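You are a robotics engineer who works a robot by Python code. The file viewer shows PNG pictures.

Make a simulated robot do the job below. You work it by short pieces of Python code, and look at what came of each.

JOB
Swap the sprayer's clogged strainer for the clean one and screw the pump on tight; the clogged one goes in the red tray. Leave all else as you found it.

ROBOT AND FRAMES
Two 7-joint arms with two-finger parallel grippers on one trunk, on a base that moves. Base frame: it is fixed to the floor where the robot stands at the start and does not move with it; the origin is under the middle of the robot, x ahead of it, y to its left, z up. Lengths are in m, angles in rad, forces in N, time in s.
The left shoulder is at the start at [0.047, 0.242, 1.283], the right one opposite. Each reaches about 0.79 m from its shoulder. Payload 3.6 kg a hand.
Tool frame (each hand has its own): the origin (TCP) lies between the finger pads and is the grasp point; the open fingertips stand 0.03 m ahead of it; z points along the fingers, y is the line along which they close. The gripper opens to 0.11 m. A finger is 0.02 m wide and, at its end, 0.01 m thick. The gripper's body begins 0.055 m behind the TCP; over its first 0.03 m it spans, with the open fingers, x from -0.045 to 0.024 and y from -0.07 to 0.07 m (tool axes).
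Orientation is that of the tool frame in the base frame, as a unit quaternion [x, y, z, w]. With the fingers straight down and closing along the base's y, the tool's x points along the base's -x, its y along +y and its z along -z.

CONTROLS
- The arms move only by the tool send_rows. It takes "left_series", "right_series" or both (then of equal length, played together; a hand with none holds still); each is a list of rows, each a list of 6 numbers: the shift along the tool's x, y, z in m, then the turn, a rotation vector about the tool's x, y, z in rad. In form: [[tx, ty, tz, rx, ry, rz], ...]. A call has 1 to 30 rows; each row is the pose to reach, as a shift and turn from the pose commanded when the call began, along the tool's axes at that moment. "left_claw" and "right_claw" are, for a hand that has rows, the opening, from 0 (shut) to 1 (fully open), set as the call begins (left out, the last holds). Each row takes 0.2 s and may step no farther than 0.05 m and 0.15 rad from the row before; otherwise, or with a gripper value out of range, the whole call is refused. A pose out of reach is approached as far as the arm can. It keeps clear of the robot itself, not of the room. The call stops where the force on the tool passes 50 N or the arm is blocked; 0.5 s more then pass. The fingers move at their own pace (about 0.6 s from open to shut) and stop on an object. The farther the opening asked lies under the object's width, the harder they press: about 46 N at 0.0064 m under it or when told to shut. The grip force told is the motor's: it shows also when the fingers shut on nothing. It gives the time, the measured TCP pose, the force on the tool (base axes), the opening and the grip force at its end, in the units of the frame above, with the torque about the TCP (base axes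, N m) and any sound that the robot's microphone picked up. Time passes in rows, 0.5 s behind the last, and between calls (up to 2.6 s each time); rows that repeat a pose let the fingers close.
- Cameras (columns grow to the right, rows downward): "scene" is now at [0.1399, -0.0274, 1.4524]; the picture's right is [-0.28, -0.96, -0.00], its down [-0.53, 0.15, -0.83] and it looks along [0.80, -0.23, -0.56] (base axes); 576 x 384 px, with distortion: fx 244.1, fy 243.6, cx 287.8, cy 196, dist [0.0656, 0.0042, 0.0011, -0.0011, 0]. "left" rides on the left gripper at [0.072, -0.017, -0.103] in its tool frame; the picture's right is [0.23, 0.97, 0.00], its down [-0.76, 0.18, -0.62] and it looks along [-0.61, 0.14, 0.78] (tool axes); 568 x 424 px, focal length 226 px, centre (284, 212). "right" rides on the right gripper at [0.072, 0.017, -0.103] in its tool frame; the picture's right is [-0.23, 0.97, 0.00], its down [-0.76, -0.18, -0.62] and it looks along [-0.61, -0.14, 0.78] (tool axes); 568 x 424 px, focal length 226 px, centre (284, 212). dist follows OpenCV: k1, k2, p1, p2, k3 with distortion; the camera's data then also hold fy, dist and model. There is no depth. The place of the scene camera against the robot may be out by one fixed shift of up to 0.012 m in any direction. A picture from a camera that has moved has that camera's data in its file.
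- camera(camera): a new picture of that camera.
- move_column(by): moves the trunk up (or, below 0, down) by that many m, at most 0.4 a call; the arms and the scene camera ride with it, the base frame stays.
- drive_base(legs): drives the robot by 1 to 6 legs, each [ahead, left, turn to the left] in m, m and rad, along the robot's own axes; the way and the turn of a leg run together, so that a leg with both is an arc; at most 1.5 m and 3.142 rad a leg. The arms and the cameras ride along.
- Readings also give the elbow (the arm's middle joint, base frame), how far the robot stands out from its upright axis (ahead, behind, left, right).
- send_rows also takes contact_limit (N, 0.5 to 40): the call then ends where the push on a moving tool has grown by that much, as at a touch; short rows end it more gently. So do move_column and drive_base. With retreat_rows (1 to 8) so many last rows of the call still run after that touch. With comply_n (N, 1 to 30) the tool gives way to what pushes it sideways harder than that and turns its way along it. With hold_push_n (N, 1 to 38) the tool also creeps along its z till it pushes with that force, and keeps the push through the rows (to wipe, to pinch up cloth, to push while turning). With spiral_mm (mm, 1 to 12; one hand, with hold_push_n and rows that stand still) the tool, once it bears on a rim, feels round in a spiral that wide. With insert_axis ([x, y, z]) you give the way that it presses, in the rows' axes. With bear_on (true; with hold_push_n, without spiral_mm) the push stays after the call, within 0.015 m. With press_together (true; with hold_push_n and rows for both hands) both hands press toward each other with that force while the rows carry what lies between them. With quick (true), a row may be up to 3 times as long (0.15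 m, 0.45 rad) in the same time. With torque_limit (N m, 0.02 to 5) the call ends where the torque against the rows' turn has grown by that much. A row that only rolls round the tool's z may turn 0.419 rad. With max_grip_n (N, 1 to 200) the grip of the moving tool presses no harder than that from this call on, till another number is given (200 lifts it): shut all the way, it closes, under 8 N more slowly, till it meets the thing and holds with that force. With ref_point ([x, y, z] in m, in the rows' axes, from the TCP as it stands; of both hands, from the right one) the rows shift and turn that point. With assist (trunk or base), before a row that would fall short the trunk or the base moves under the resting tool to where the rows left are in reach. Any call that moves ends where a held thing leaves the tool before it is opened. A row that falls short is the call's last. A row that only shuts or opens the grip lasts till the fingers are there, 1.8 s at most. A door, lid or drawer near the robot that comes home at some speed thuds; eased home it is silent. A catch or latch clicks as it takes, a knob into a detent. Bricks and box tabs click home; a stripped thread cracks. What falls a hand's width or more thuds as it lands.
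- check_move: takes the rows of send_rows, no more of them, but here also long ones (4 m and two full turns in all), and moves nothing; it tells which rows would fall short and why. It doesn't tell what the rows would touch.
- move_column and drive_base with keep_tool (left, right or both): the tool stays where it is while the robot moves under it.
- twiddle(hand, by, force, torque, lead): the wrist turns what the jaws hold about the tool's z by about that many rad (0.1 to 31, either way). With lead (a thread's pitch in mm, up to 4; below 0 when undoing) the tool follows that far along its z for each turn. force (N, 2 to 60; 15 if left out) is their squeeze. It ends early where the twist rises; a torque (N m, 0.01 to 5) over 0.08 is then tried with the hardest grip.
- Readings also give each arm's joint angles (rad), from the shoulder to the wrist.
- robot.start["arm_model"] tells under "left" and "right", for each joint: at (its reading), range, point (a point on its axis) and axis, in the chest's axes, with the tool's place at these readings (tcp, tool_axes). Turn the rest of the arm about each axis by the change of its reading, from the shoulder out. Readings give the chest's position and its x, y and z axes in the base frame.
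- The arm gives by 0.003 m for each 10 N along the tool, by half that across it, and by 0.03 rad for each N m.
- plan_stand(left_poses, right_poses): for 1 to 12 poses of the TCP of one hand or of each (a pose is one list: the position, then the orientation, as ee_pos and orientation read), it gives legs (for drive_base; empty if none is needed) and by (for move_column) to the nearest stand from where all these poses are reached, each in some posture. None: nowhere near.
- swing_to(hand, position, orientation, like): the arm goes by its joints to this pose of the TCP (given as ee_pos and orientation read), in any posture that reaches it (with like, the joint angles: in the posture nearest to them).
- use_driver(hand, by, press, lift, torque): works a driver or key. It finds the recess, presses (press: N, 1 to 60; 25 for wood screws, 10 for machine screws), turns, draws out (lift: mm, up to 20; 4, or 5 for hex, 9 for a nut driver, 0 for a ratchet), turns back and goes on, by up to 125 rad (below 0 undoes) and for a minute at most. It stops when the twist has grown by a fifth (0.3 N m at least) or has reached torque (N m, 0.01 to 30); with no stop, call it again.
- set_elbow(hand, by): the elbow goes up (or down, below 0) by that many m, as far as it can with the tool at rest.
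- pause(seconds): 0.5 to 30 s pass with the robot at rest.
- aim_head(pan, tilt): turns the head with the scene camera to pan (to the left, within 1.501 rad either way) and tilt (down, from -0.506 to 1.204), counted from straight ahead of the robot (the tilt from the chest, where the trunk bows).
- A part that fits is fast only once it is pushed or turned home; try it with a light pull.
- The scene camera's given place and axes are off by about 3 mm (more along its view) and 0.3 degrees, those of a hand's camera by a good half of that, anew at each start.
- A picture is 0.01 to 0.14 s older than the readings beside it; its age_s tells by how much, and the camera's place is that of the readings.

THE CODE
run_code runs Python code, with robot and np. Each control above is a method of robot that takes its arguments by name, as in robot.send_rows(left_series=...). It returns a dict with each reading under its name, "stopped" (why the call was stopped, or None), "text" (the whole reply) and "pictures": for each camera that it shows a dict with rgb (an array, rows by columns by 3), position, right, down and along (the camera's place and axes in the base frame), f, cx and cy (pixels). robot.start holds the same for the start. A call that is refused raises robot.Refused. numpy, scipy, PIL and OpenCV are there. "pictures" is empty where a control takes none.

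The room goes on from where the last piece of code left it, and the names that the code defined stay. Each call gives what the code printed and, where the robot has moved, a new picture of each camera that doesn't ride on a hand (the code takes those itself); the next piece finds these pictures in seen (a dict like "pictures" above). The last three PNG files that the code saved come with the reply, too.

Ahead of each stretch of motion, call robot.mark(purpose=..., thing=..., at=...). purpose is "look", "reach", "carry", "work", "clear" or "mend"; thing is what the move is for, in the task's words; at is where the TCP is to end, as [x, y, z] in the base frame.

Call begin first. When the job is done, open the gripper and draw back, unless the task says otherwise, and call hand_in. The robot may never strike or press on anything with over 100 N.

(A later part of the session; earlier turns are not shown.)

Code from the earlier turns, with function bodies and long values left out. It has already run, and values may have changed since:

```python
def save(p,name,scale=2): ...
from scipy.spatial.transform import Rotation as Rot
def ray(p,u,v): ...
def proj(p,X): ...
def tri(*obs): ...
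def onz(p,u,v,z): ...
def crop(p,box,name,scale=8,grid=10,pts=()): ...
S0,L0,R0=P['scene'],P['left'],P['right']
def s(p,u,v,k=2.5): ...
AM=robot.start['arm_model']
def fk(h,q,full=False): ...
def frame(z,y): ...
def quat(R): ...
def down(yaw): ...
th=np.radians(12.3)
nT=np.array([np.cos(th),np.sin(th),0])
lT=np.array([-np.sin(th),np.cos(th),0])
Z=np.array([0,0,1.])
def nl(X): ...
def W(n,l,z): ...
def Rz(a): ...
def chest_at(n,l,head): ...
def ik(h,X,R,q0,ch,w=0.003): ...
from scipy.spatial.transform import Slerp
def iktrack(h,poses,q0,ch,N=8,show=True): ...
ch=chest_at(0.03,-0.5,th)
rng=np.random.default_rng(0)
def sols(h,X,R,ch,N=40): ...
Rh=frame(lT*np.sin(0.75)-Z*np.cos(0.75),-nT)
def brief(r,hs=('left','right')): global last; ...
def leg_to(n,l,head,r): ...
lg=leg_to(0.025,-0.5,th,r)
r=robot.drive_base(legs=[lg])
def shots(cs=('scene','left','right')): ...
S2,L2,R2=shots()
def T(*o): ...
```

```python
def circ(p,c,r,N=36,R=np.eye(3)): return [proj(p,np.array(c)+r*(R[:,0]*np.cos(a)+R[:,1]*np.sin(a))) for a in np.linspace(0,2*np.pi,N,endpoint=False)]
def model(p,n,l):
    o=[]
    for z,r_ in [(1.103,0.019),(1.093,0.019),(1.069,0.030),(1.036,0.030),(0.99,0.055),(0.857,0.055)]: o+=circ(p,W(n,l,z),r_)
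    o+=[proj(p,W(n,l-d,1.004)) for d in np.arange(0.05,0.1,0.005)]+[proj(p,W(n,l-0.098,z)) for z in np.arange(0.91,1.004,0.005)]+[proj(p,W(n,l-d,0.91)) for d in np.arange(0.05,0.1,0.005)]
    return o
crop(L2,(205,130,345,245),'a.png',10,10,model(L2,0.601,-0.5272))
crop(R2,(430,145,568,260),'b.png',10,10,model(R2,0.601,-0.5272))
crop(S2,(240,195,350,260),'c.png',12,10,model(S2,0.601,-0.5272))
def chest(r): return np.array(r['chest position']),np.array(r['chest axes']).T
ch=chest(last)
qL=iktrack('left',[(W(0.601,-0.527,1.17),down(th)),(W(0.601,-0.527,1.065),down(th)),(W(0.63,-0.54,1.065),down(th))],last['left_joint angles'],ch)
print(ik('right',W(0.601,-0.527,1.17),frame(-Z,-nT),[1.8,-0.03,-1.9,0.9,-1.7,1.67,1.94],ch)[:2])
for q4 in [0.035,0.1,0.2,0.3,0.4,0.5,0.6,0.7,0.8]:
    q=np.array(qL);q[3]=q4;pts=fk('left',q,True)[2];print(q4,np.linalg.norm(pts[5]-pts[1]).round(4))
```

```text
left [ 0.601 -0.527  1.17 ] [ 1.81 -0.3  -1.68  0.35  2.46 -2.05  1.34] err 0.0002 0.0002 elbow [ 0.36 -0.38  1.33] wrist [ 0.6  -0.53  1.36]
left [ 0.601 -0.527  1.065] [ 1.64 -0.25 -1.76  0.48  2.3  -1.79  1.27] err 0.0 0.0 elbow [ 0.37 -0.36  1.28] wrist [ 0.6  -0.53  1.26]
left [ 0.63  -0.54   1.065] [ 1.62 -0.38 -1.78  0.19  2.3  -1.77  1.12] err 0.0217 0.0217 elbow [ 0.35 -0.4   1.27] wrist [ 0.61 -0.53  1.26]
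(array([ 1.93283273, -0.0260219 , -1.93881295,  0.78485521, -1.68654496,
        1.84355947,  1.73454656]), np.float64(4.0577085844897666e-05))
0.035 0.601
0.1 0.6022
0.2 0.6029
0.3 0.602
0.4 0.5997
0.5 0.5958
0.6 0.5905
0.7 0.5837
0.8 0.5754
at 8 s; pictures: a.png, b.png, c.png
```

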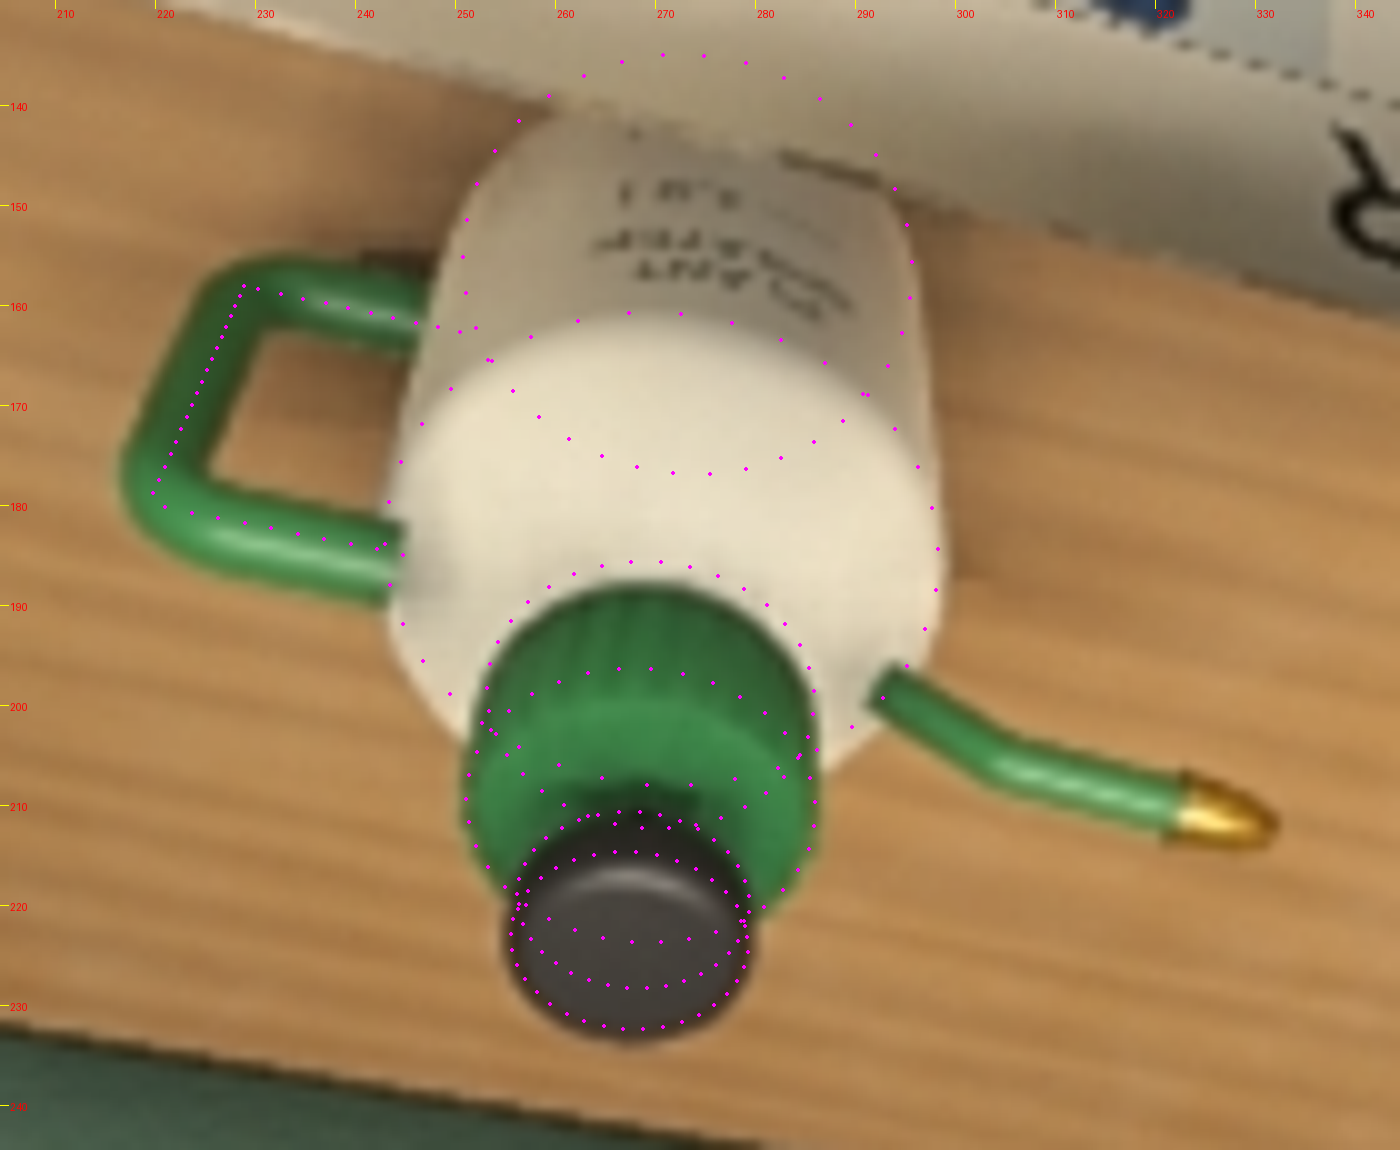

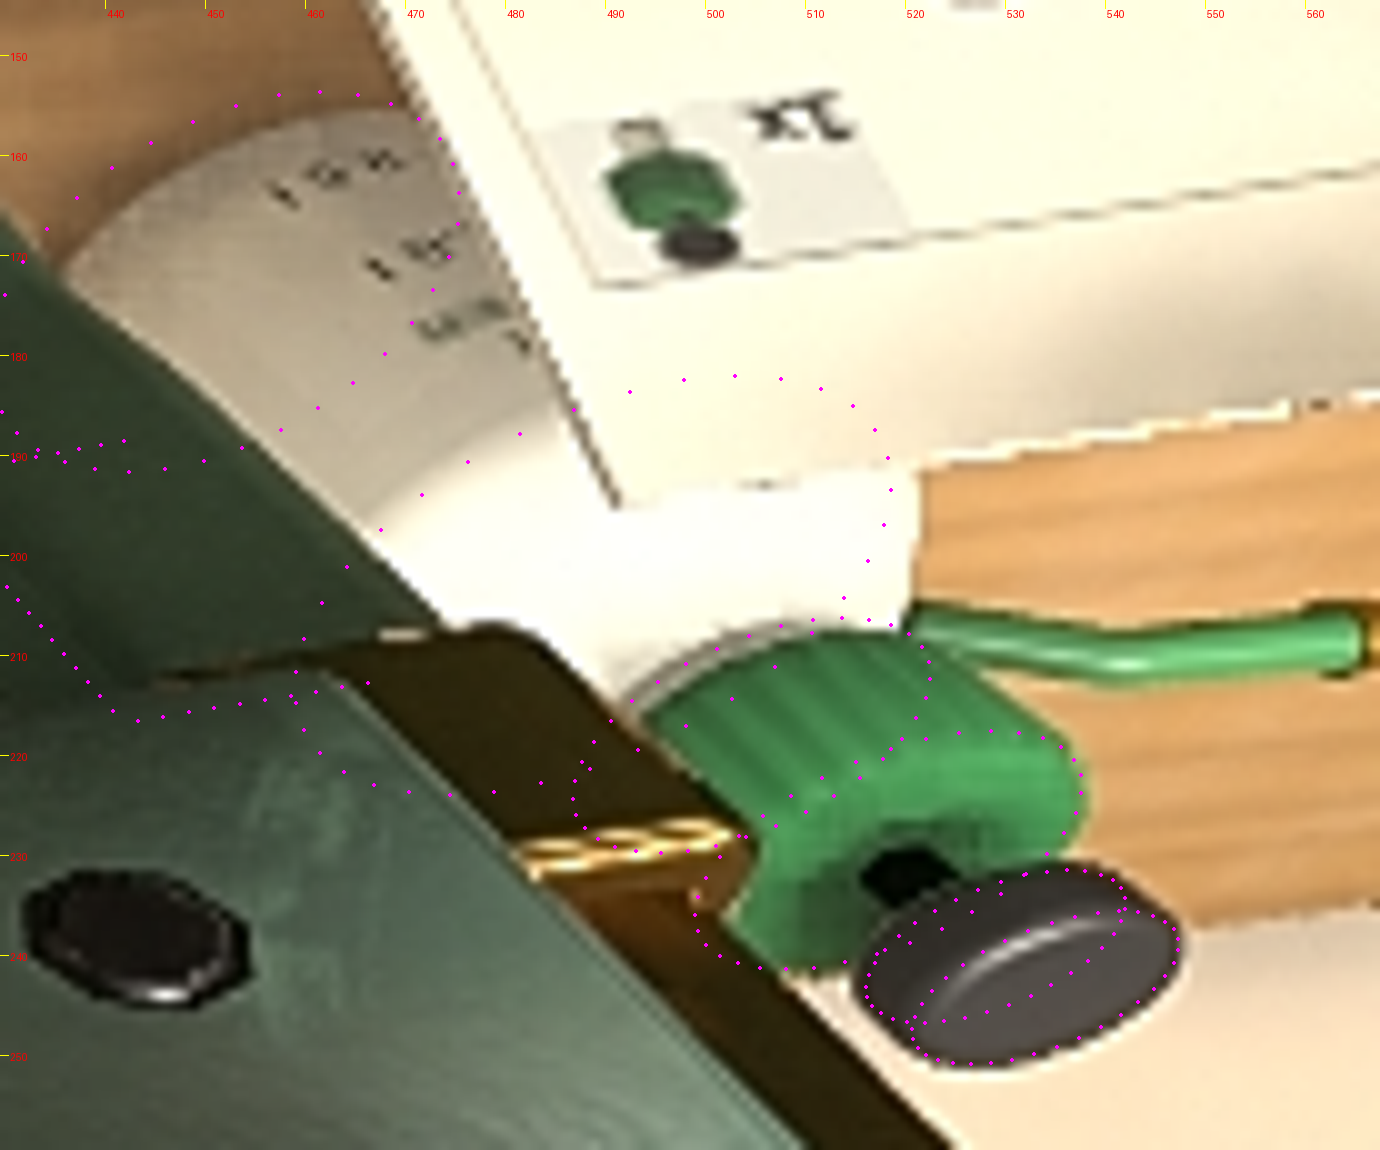

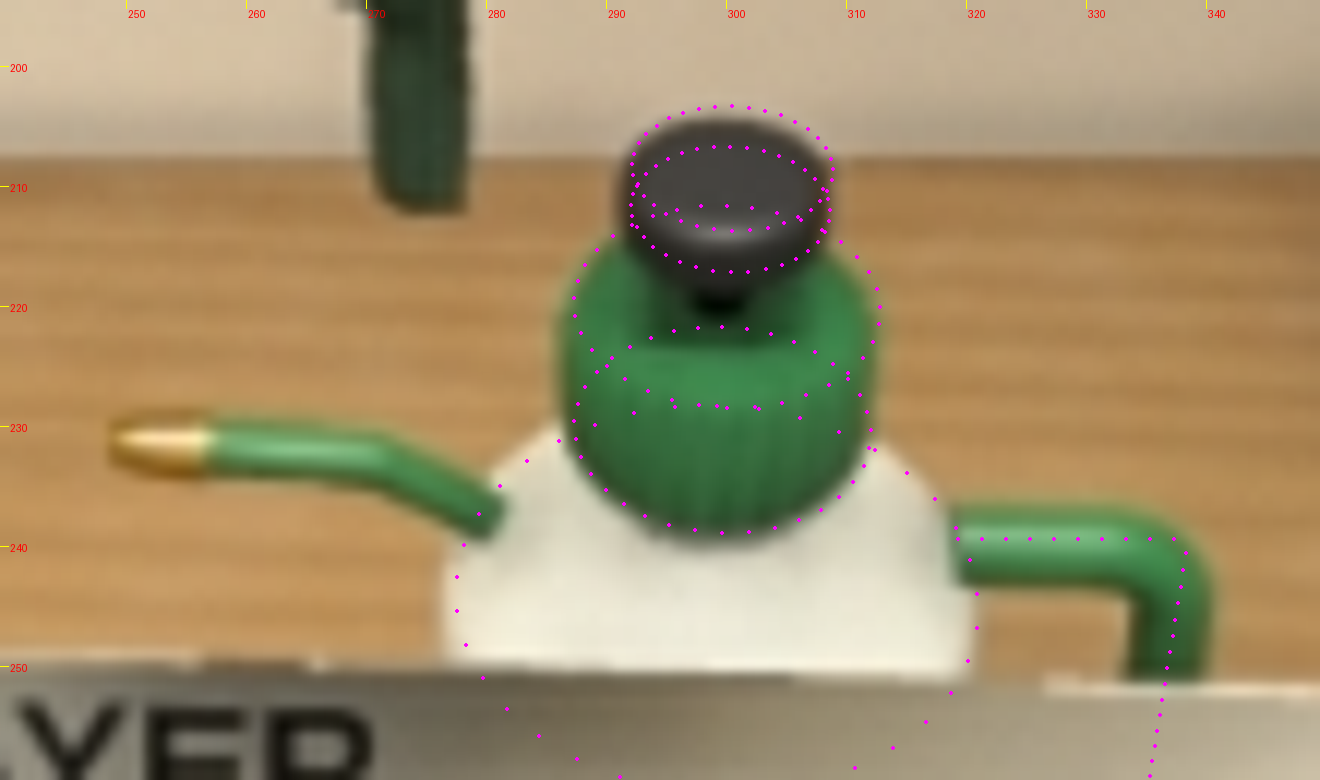

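```python
print('tank',T((S0,376,164.5),(L0,4,253),(S2,384,204)))
robot.mark(purpose='reach',thing='sprayer handle',at=list(W(0.602,-0.619,1.006)))
lg=leg_to(0.040,-0.528,last['robot x, y, heading'][2],last);print(lg)
r=robot.drive_base(legs=[lg]);brief(r)
tilt=0.95
Rh=frame(lT*np.sin(tilt)-Z*np.cos(tilt),-nT)
ch=chest(r)
qh,e,pts=ik('right',W(0.602,-0.619,1.006),Rh,[1.5,0.5,-1.85,1.18,-1.0,1.0,1.55],ch);print(qh.round(2),e,[nl(p).round(2) for p in pts[3:]])
Xp=W(0.58,-0.79,1.21)
qp,e,pts=ik('right',Xp,Rh,qh,ch);print(qp.round(2),e,[nl(p).round(2) for p in pts[3:]])
if r['stopped'] is None and e<0.001:
    r=robot.swing_to(hand='right',position=list(Xp),orientation=quat(Rh),like=list(qp));brief(r)
    S3,L3,R3=shots();save(R3,'right.png',2.5)
```

```text
tank (array([ 0.7335, -0.7763,  1.0182]), [0.002, 0.0017, 0.0028])
[0.019142152255262116, -0.030162372565674323, 0.0]
t 9.0 stopped None base [0.1516, -0.5055, 0.213]
left nl [ 0.4509 -0.5684  1.2726] F [-0.1, -0.3, -0.2] T [-0.04, -0.02, 0.01] open 0.11 grip 0.2 
   q [2.166, 0.063, -1.649, 1.415, 2.737, -1.969, 1.988] elbow [ 0.36  -0.295  1.438]
right nl [ 0.3154 -0.9299  1.2737] F [0.0, 0.4, -0.8] T [-0.01, 0.0, 0.05] open 0.1101 grip 0.1 
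   q [0.421, 2.475, -0.246, 2.175, 2.862, -1.55, 0.658] elbow [ 0.036 -0.968  1.519]
[ 1.4   0.54 -1.71  1.11 -0.89  1.05  1.35] 2.4019989199438495e-05 [array([ 0.36, -0.9 ,  1.21]), array([ 0.45, -0.88,  1.18]), array([ 0.6 , -0.77,  1.12]), array([ 0.6 , -0.73,  1.08])]
[ 1.81  0.93 -1.72  1.23 -1.02  1.6   1.29] 3.259572375316764e-05 [array([ 0.3 , -1.  ,  1.31]), array([ 0.39, -1.  ,  1.32]), array([ 0.58, -0.94,  1.32]), array([ 0.58, -0.9 ,  1.29])]
t 14.3 stopped None base [0.1516, -0.5055, 0.213]
left nl [ 0.4511 -0.5698  1.2715] F [-0.1, -0.4, -0.3] T [0.02, 0.01, 0.04] open 0.11 grip 0.1 
   q [2.168, 0.063, -1.649, 1.414, 2.738, -1.97, 1.99] elbow [ 0.36  -0.294  1.437]
right nl [ 0.5809 -0.7908  1.2093] F [0.1, 0.4, 0.0] T [0.02, 0.01, -0.01] open 0.1101 grip 0.1 
   q [1.808, 0.934, -1.712, 1.244, -1.023, 1.593, 1.295] elbow [ 0.299 -1.004  1.312]
at 14 s; pictures: scene, right.png
```

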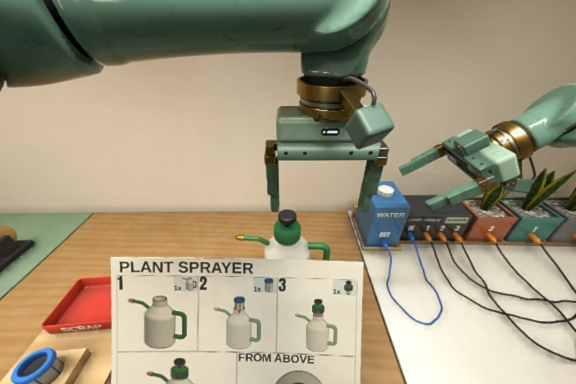

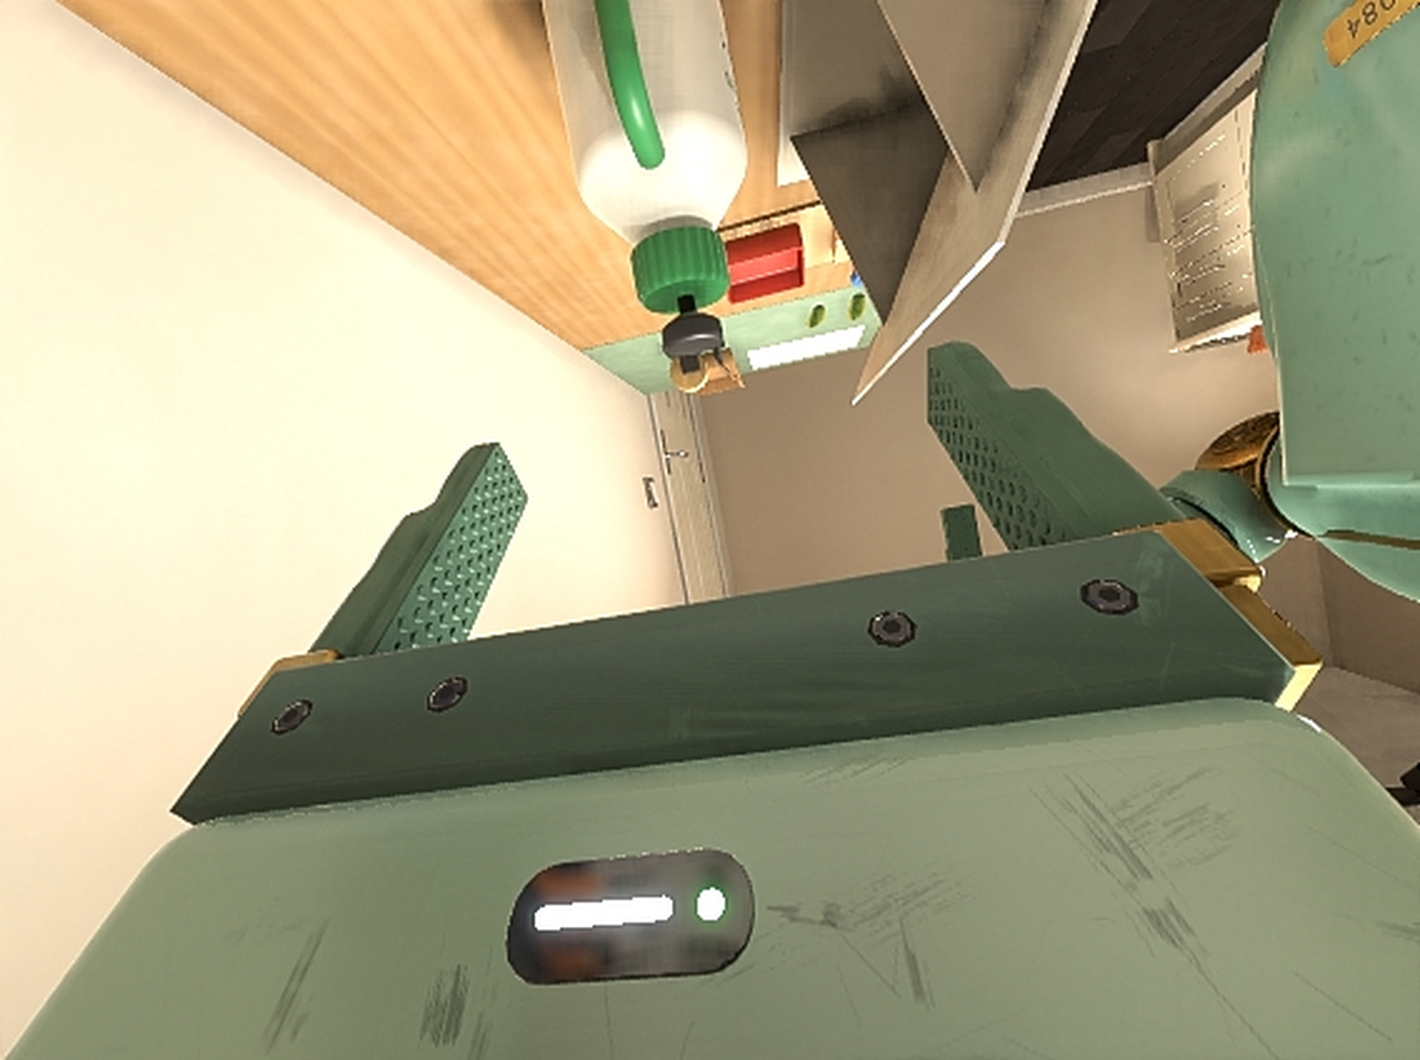

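```python
def model(p,n,l):
    o=[]
    for z,r_ in [(1.103,0.0195),(1.092,0.0195),(1.069,0.030),(1.038,0.030),(0.992,0.055),(0.86,0.055)]: o+=circ(p,W(n,l,z),r_)
    o+=[proj(p,W(n,l-d,1.006)) for d in np.arange(0.05,0.1,0.005)]+[proj(p,W(n,l-0.098,z)) for z in np.arange(0.91,1.004,0.005)]+[proj(p,W(n,l-d,0.91)) for d in np.arange(0.05,0.1,0.005)]
    return o
crop(R3,(205,0,325,155),'a.png',8,10,model(R3,0.602,-0.527))
crop(L3,(220,115,360,235),'b.png',10,10,model(L3,0.602,-0.527))
```

```text
at 14 s; pictures: a.png, b.png
```

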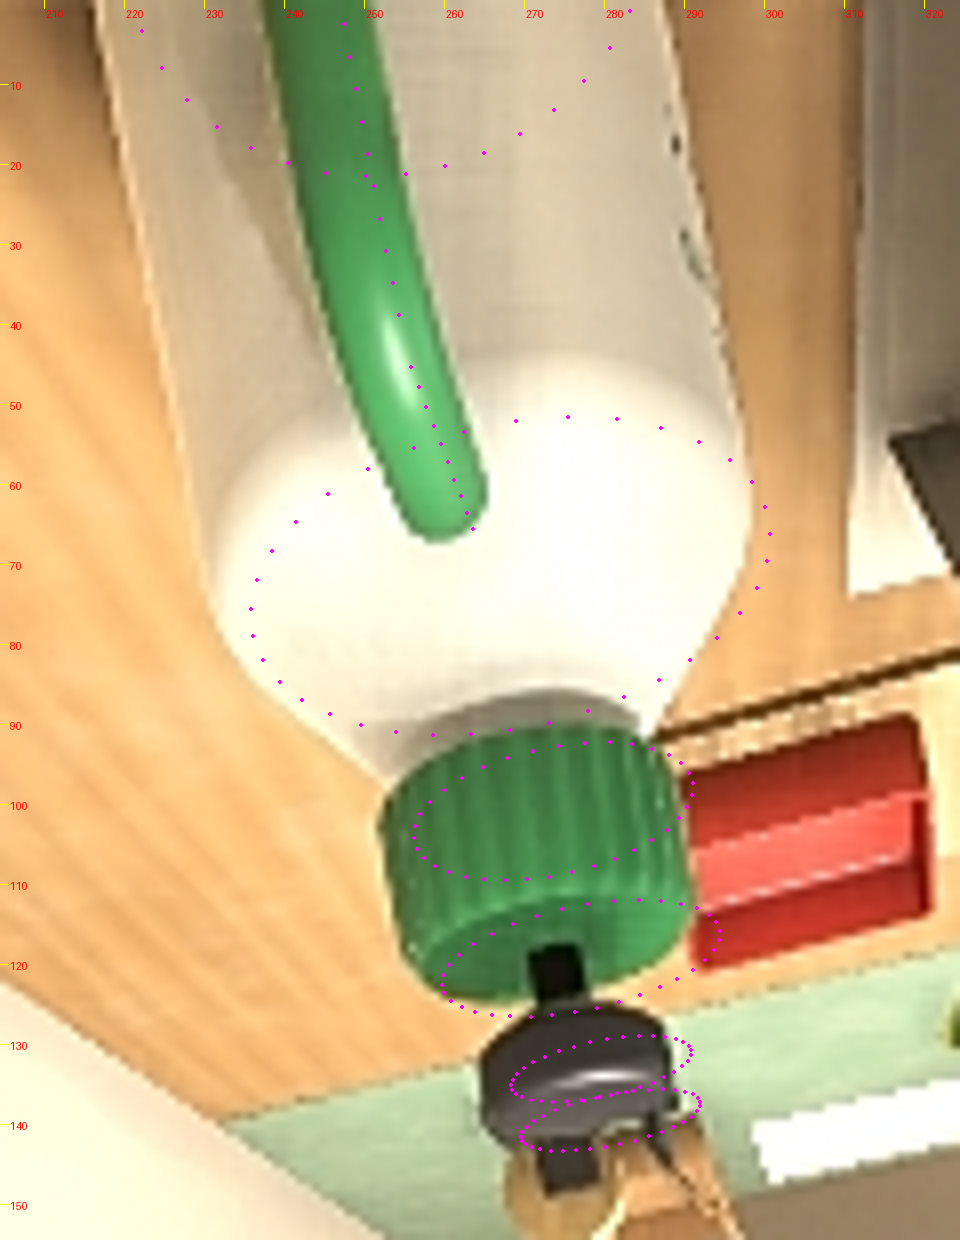

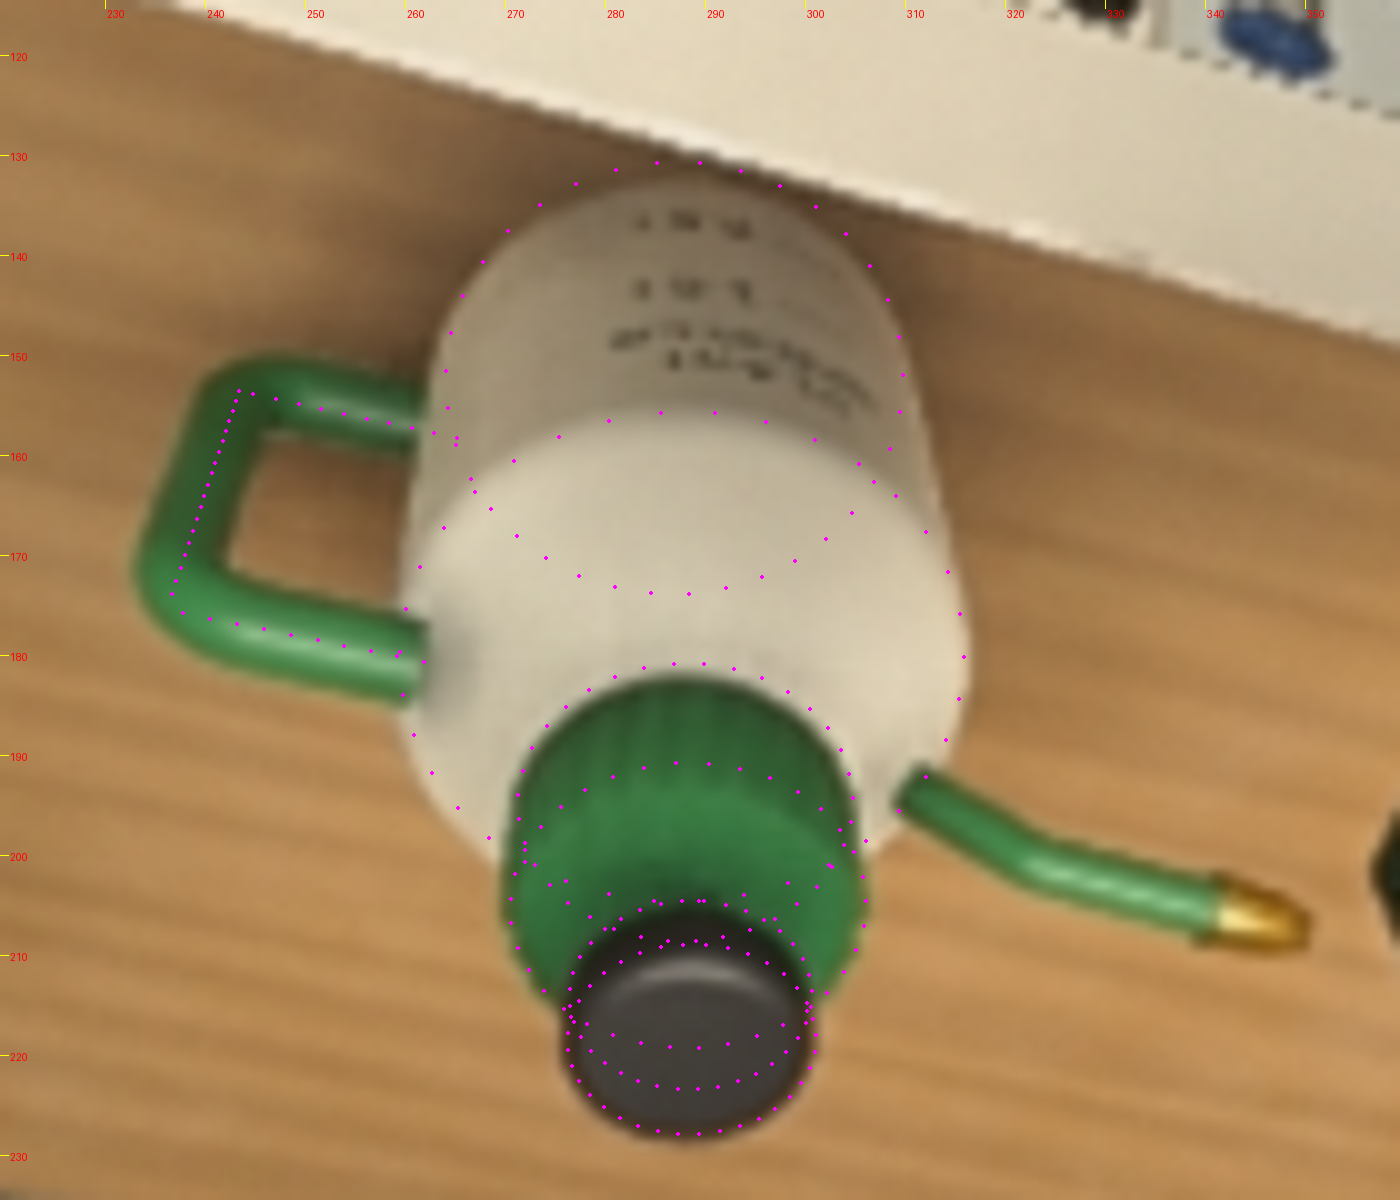

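```python
def meas(h,r=None):
    r=r or last
    return np.array(r[h+'_ee_pos'],float),Rot.from_quat(r[h+'_orientation']).as_matrix()
cmd={h:meas(h) for h in ['left','right']}
cmd['right']=(Xp,Rh)
def rows_for(h,poses):
    p0,R0=cmd[h];out=[];prev=np.zeros(3)
    for X,R in poses:
        rv=Rot.from_matrix(R0.T@R).as_rotvec();a=np.linalg.norm(rv)
        if a>1e-6:
            c=[rv+k*2*np.pi*rv/a for k in (-1,0,1)];rv=min(c,key=lambda v:np.linalg.norm(v-prev))
        prev=rv;out.append([float(v) for v in np.r_[R0.T@(X-p0),rv]])
    return out
def prof(N,e=0.6):
    t=np.linspace(0,1,N+1)[1:];return (1-e)*t+e*(3*t*t-2*t**3)
def bez(P,t):
    P=[np.array(x,float) for x in P]
    while len(P)>1: P=[a+(b-a)*t for a,b in zip(P[:-1],P[1:])]
    return P[0]
def path(h,ctrl,R,N,spin=0.0,e=0.6):
    p0,R0=cmd[h];R=R0 if R is None else R
    sl=Slerp([0,1],Rot.from_matrix([R0,Rz(-spin)@R]))
    return [(bez([p0]+list(ctrl),t),Rz(spin*t)@sl(min(t,1)).as_matrix()) for t in prof(N,e)]
def go(left=None,right=None,check=False,quiet=False,**kw):
    a={}
    if left: a['left_series']=rows_for('left',left)
    if right: a['right_series']=rows_for('right',right)
    if check: print(robot.check_move(**a)['text']);return
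    r=robot.send_rows(**a,**kw)
    for h,ps in (('left',left),('right',right)):
        if ps: cmd[h]=ps[-1] if r['stopped'] is None else meas(h,r)
    brief(r);return r
yaw0=th-4.1
pl=path('left',[W(0.58,-0.53,1.26),W(0.606,-0.527,1.15)],down(yaw0),18,spin=-4.1)
XH=W(0.6065,-0.619,1.003)
pr=path('right',[W(0.6,-0.76,1.12),XH-0.05*Rh[:,2]],Rh,18)
go(pl,pr,check=True)
```

```text
every row is in reach
at 14 s; pictures: scene
```

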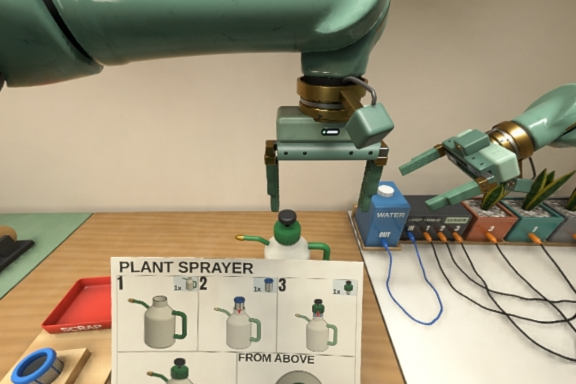

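```python
robot.mark(purpose='reach',thing='sprayer handle and pump',at=list(pr[-1][0]))
try:
    r=go(pl,pr,left_claw=0.8,right_claw=0.45)
except robot.Refused as ex:
    print(ex)
    pl=path('left',[W(0.58,-0.53,1.26),W(0.606,-0.527,1.15)],down(yaw0),29,spin=-4.1,e=0.05)
    pr=path('right',[W(0.6,-0.76,1.12),XH-0.05*Rh[:,2]],Rh,29)
    r=go(pl,pr,left_claw=0.8,right_claw=0.45)
S4,L4,R4=shots()
def model(p,n,l):
    o=[]
    for z,r_ in [(1.101,0.0195),(1.089,0.0195),(1.066,0.030),(1.035,0.030),(0.987,0.055),(0.86,0.055)]: o+=circ(p,W(n,l,z),r_)
    o+=[proj(p,W(n,l-d,1.003)) for d in np.arange(0.05,0.1,0.005)]+[proj(p,W(n,l-0.098,z)) for z in np.arange(0.907,1.004,0.005)]+[proj(p,W(n,l-d,0.907)) for d in np.arange(0.05,0.1,0.005)]
    return o
crop(R4,(170,0,400,260),'a.png',5,10,model(R4,0.606,-0.527))
crop(L4,(180,40,400,240),'b.png',6,10,model(L4,0.606,-0.527))
```

```text
row 2 steps farther than a row can; nothing moved
t 21.3 stopped None base [0.1516, -0.5055, 0.213]
left nl [ 0.6067 -0.5267  1.152 ] F [-0.6, -0.6, -0.8] T [0.01, -0.01, 0.0] open 0.0881 grip 0.0 
   q [1.51, -0.119, -0.942, 0.822, 1.983, -2.494, -2.328] elbow [ 0.397 -0.347  1.26 ]
right nl [ 0.6058 -0.6594  1.033 ] F [-0.1, -0.1, 0.4] T [0.01, 0.03, 0.0] open 0.0489 grip 0.1 
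   q [1.438, 0.627, -1.682, 1.14, -0.932, 1.147, 1.326] elbow [ 0.35  -0.927  1.225]
  > left joints allow a turn about the tool's z of: [0.698, -5.76]
  > right joints allow a turn about the tool's z of: [2.094, -4.363]
at 21 s; pictures: scene, a.png, b.png
```

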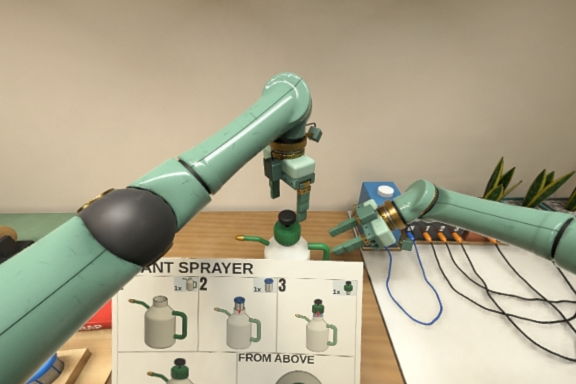

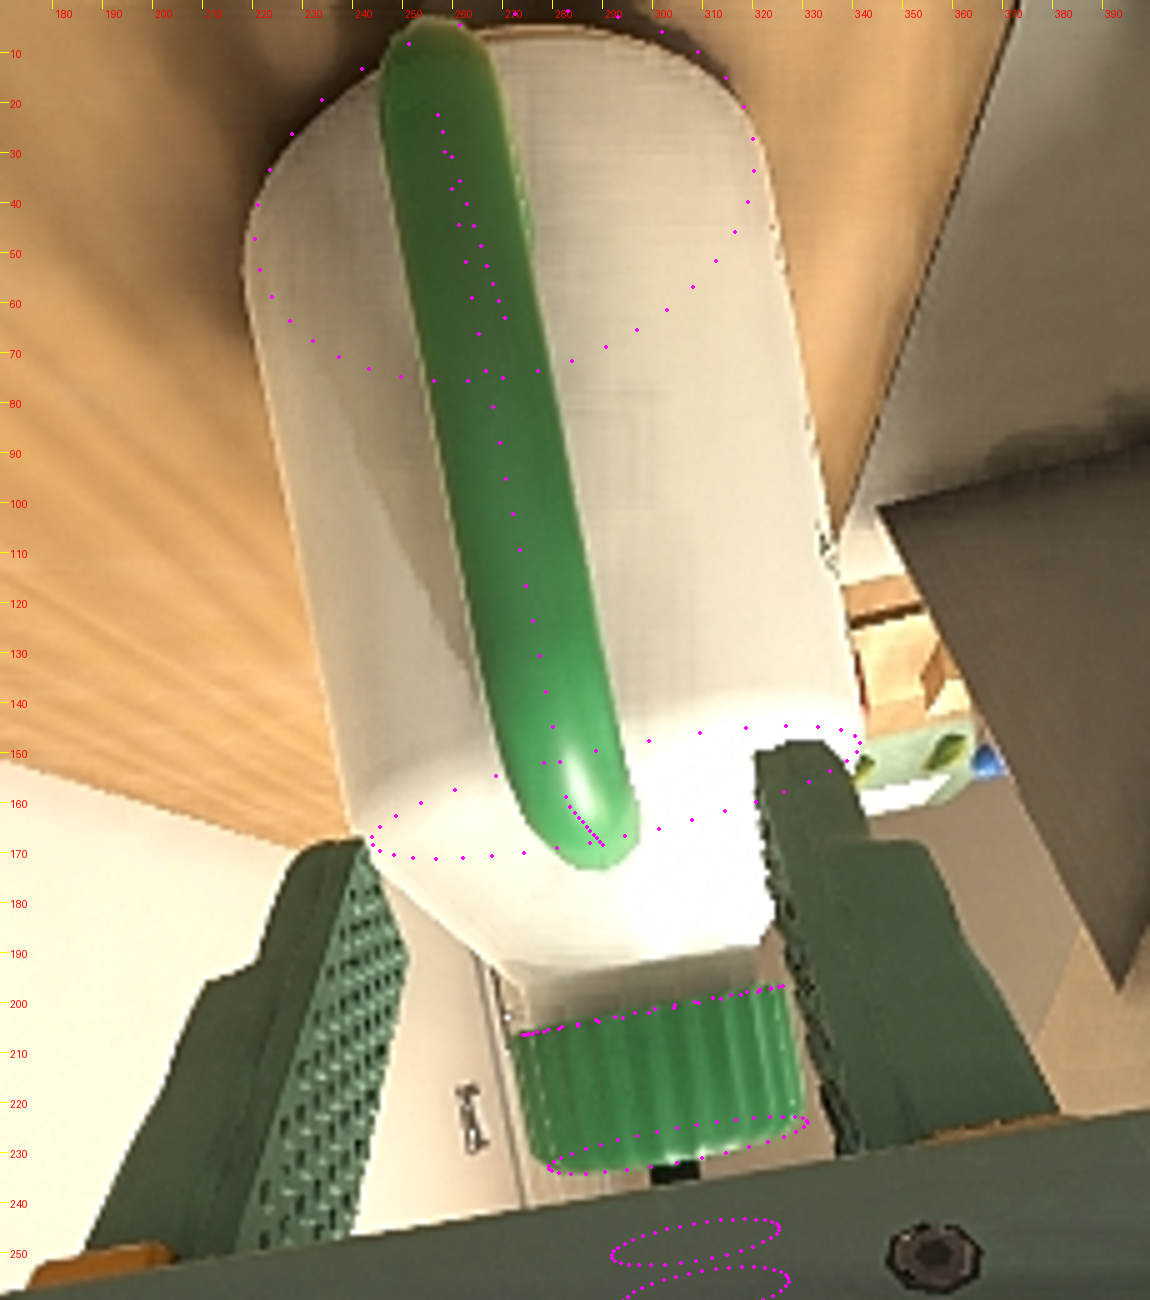

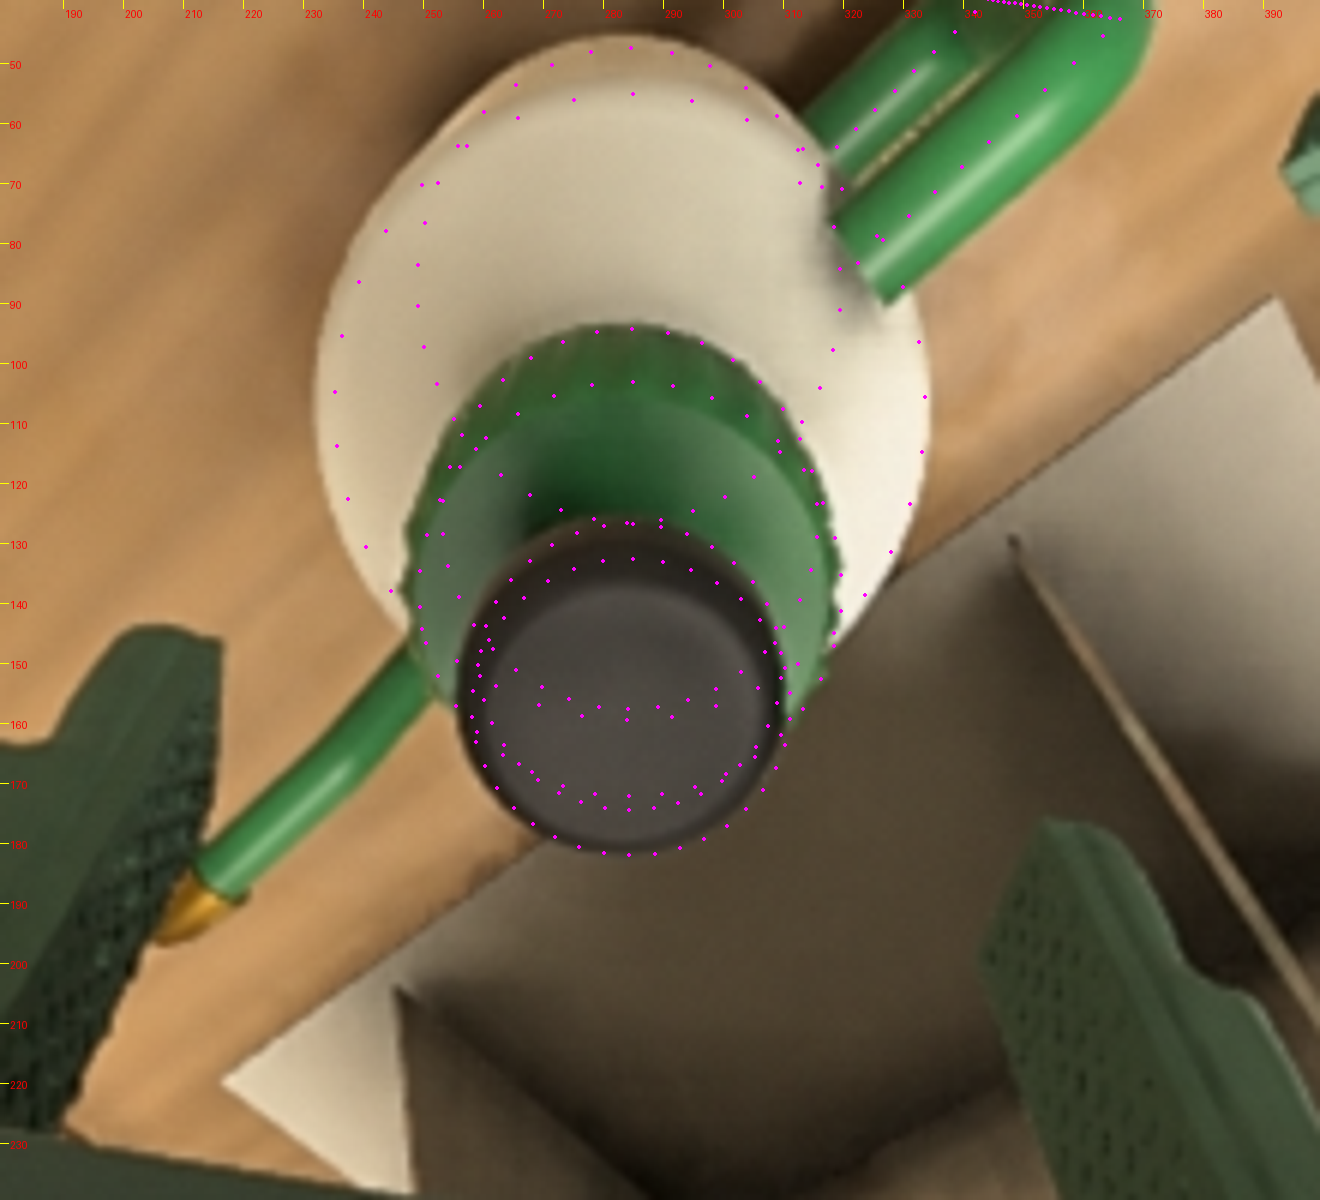

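```python
AX=W(0.6066,-0.5266,0)
XH=W(0.607,-0.619,1.001)
robot.mark(purpose='reach',thing='sprayer handle and pump',at=list(AX+1.061*Z))
r=go(path('left',[AX+1.061*Z],None,7),path('right',[XH],None,7))
if r['stopped'] is None and np.linalg.norm(r['left_contact_force'])<3 and np.linalg.norm(r['right_contact_force'])<3:
    r=go([cmd['left']]*3,[cmd['right']]*3,left_claw=0,right_claw=0)
S5,L5,R5=shots();save(L5,'left.png',2);save(R5,'right.png',2);crop(S5,(200,130,420,290),'a.png',6)
```

```text
t 23.2 stopped None base [0.1516, -0.5055, 0.213]
left nl [ 0.607  -0.5263  1.0641] F [0.4, 0.2, -0.9] T [0.04, 0.0, 0.02] open 0.0881 grip 0.1 
   q [1.335, -0.112, -0.953, 0.838, 1.71, -2.269, -2.513] elbow [ 0.384 -0.343  1.205]
right nl [ 0.6061 -0.6202  1.002 ] F [0.1, -0.3, 0.2] T [-0.02, -0.03, 0.01] open 0.0489 grip 0.2 
   q [1.377, 0.524, -1.677, 1.082, -0.927, 1.07, 1.344] elbow [ 0.366 -0.901  1.208]
  > left joints allow a turn about the tool's z of: [0.349, -5.585]
  > right joints allow a turn about the tool's z of: [2.094, -4.363]
t 24.1 stopped None base [0.1515, -0.5055, 0.213]
left nl [ 0.6082 -0.5253  1.0627] F [0.7, 0.3, 0.2] T [-0.02, -0.03, -0.1] open 0.0627 grip 46.2 
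   q [1.337, -0.113, -0.953, 0.833, 1.707, -2.267, -2.513] elbow [ 0.385 -0.346  1.208]
right nl [ 0.6067 -0.62    1.0025] F [0.0, 0.0, 1.6] T [-0.02, 0.0, 0.11] open 0.0176 grip 45.7 
   q [1.379, 0.52, -1.677, 1.073, -0.927, 1.077, 1.342] elbow [ 0.364 -0.901  1.206]
  > left_mean force: [0.42, -0.19, 0.0]
  > right_mean force: [-0.79, 0.11, 0.98]
  > left joints allow a turn about the tool's z of: [0.349, -5.585]
  > right joints allow a turn about the tool's z of: [2.094, -4.363]
at 24 s; pictures: scene, left.png, right.png, a.png
```

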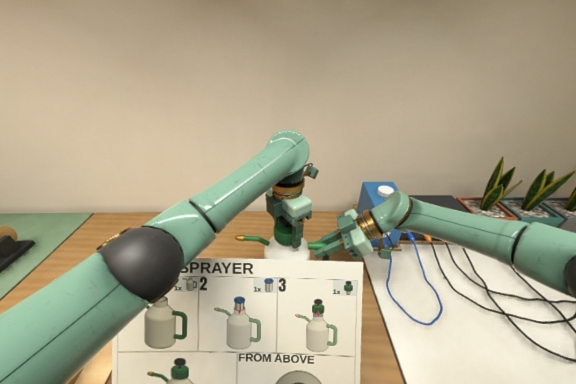

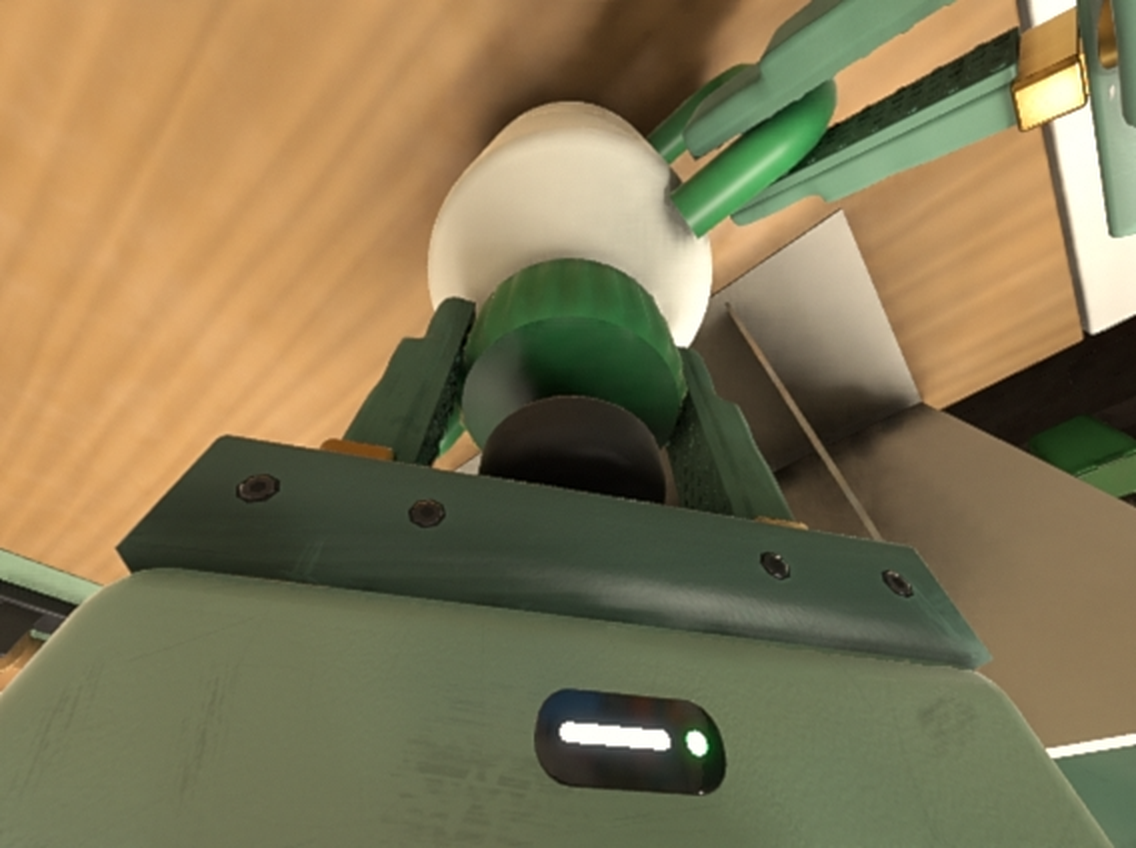

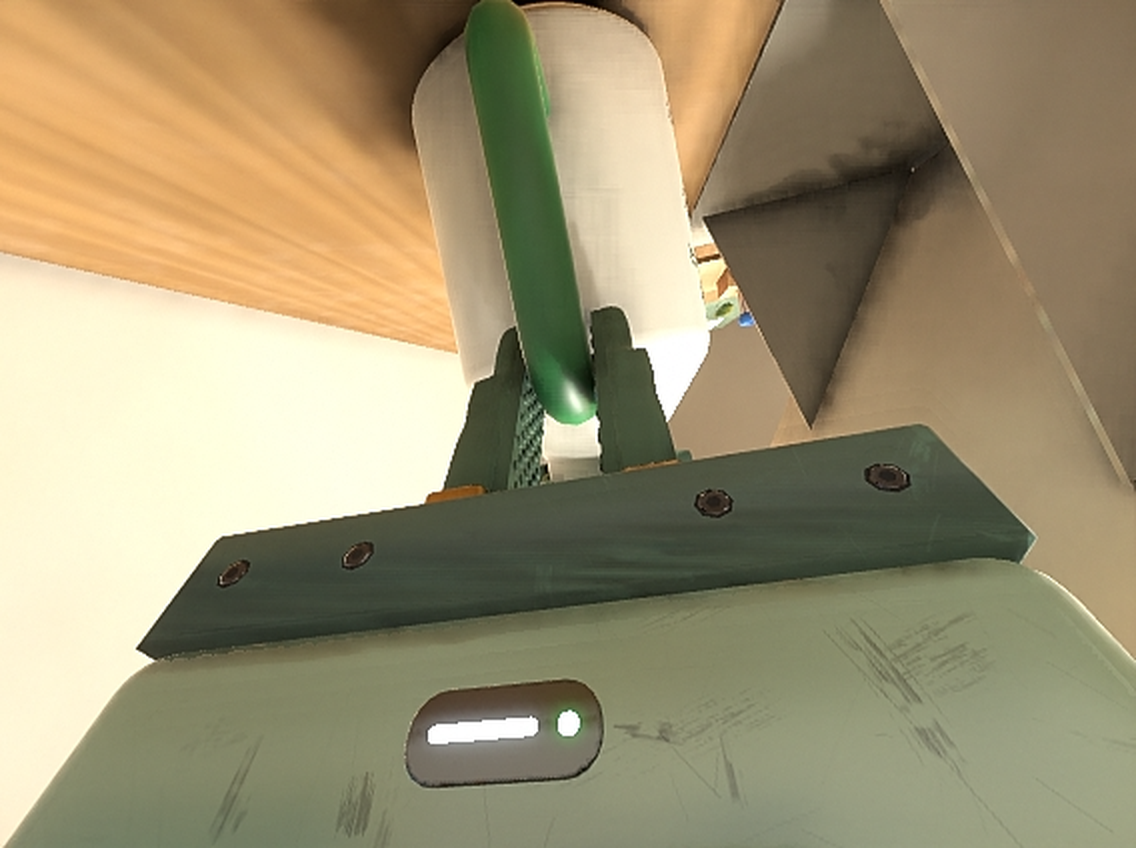

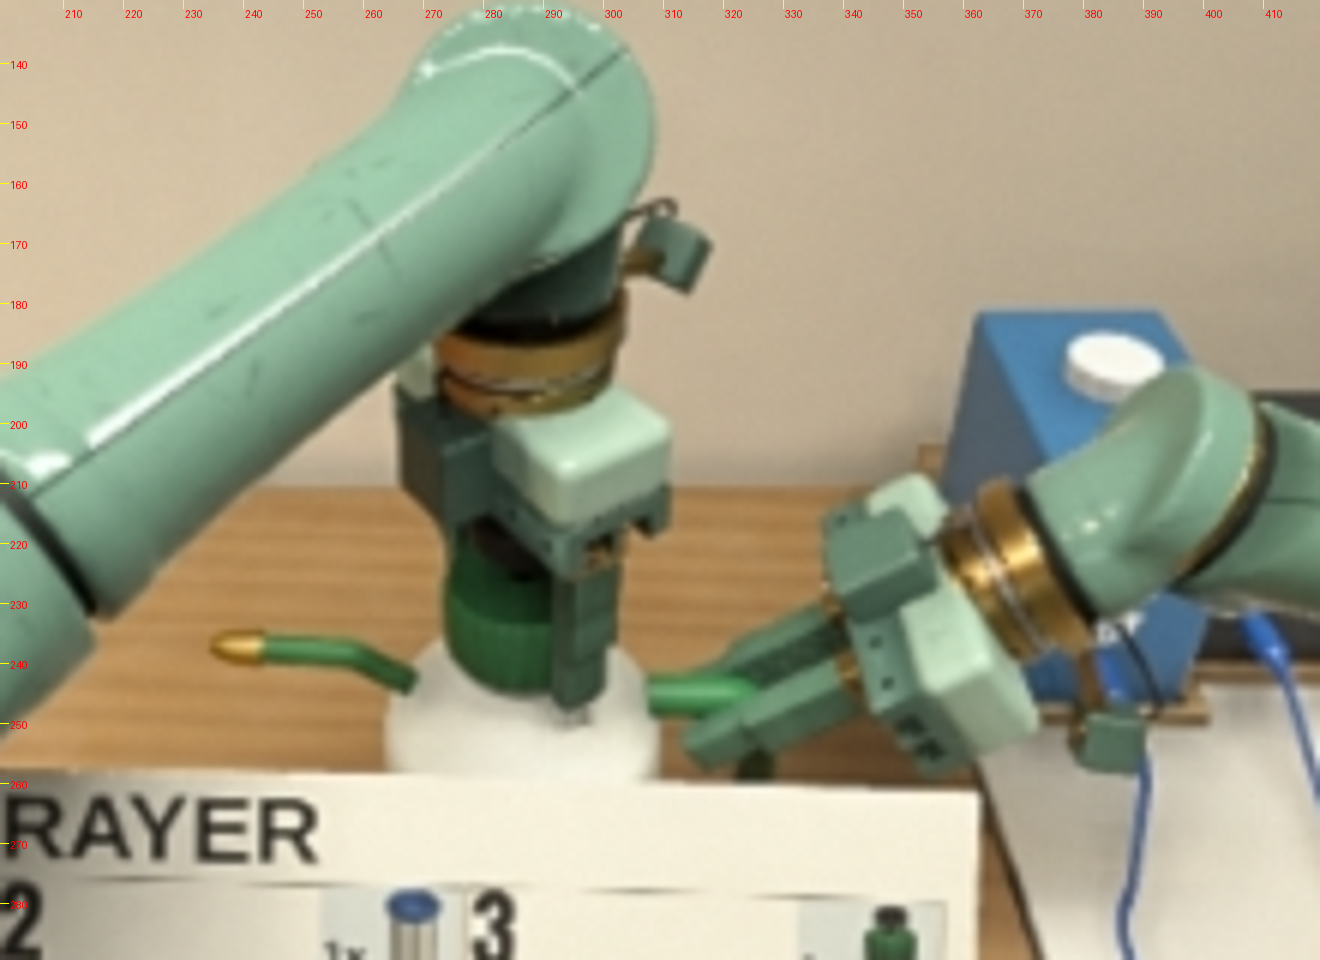

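```python
pitch=0.004;ang=0.0
def turn(da,N,p=None,e=0.3):
    p=pitch if p is None else p
    p0,R0_=cmd['left']
    return [(p0+Z*p*da*t/(2*np.pi),Rz(da*t)@R0_) for t in prof(N,e)]
def yaw_of(h,r=None):
    R=meas(h,r)[1];return np.arctan2(-R[0,1],R[1,1])
robot.mark(purpose='work',thing='pump',at=list(cmd['left'][0]))
print(yaw_of('left'))
r=go(turn(0.6,8),torque_limit=3.0);ang+=0.6
print(yaw_of('left'))
S6,L6,R6=shots();save(L6,'left.png',2);save(R6,'right.png',2);crop(S6,(200,130,420,290),'a.png',6)
```

```text
2.4006396354422974
t 26.0 stopped None base [0.1515, -0.5055, 0.213]
left nl [ 0.6064 -0.5258  1.063 ] F [-1.4, -0.1, 0.3] T [-0.08, 0.17, -0.03] open 0.0627 grip 46.2 
   q [1.342, -0.105, -0.977, 0.843, 1.73, -2.257, -1.915] elbow [ 0.389 -0.343  1.211]
right nl [ 0.6066 -0.6203  1.0025] F [0.8, -0.1, 1.6] T [0.03, -0.02, 0.05] open 0.0175 grip 46.0 
   q [1.379, 0.52, -1.677, 1.075, -0.927, 1.077, 1.34] elbow [ 0.364 -0.901  1.206]
  > left joints allow a turn about the tool's z of: [1.047, -5.061]
2.9954106672258627
at 26 s; pictures: scene, left.png, right.png, a.png
```

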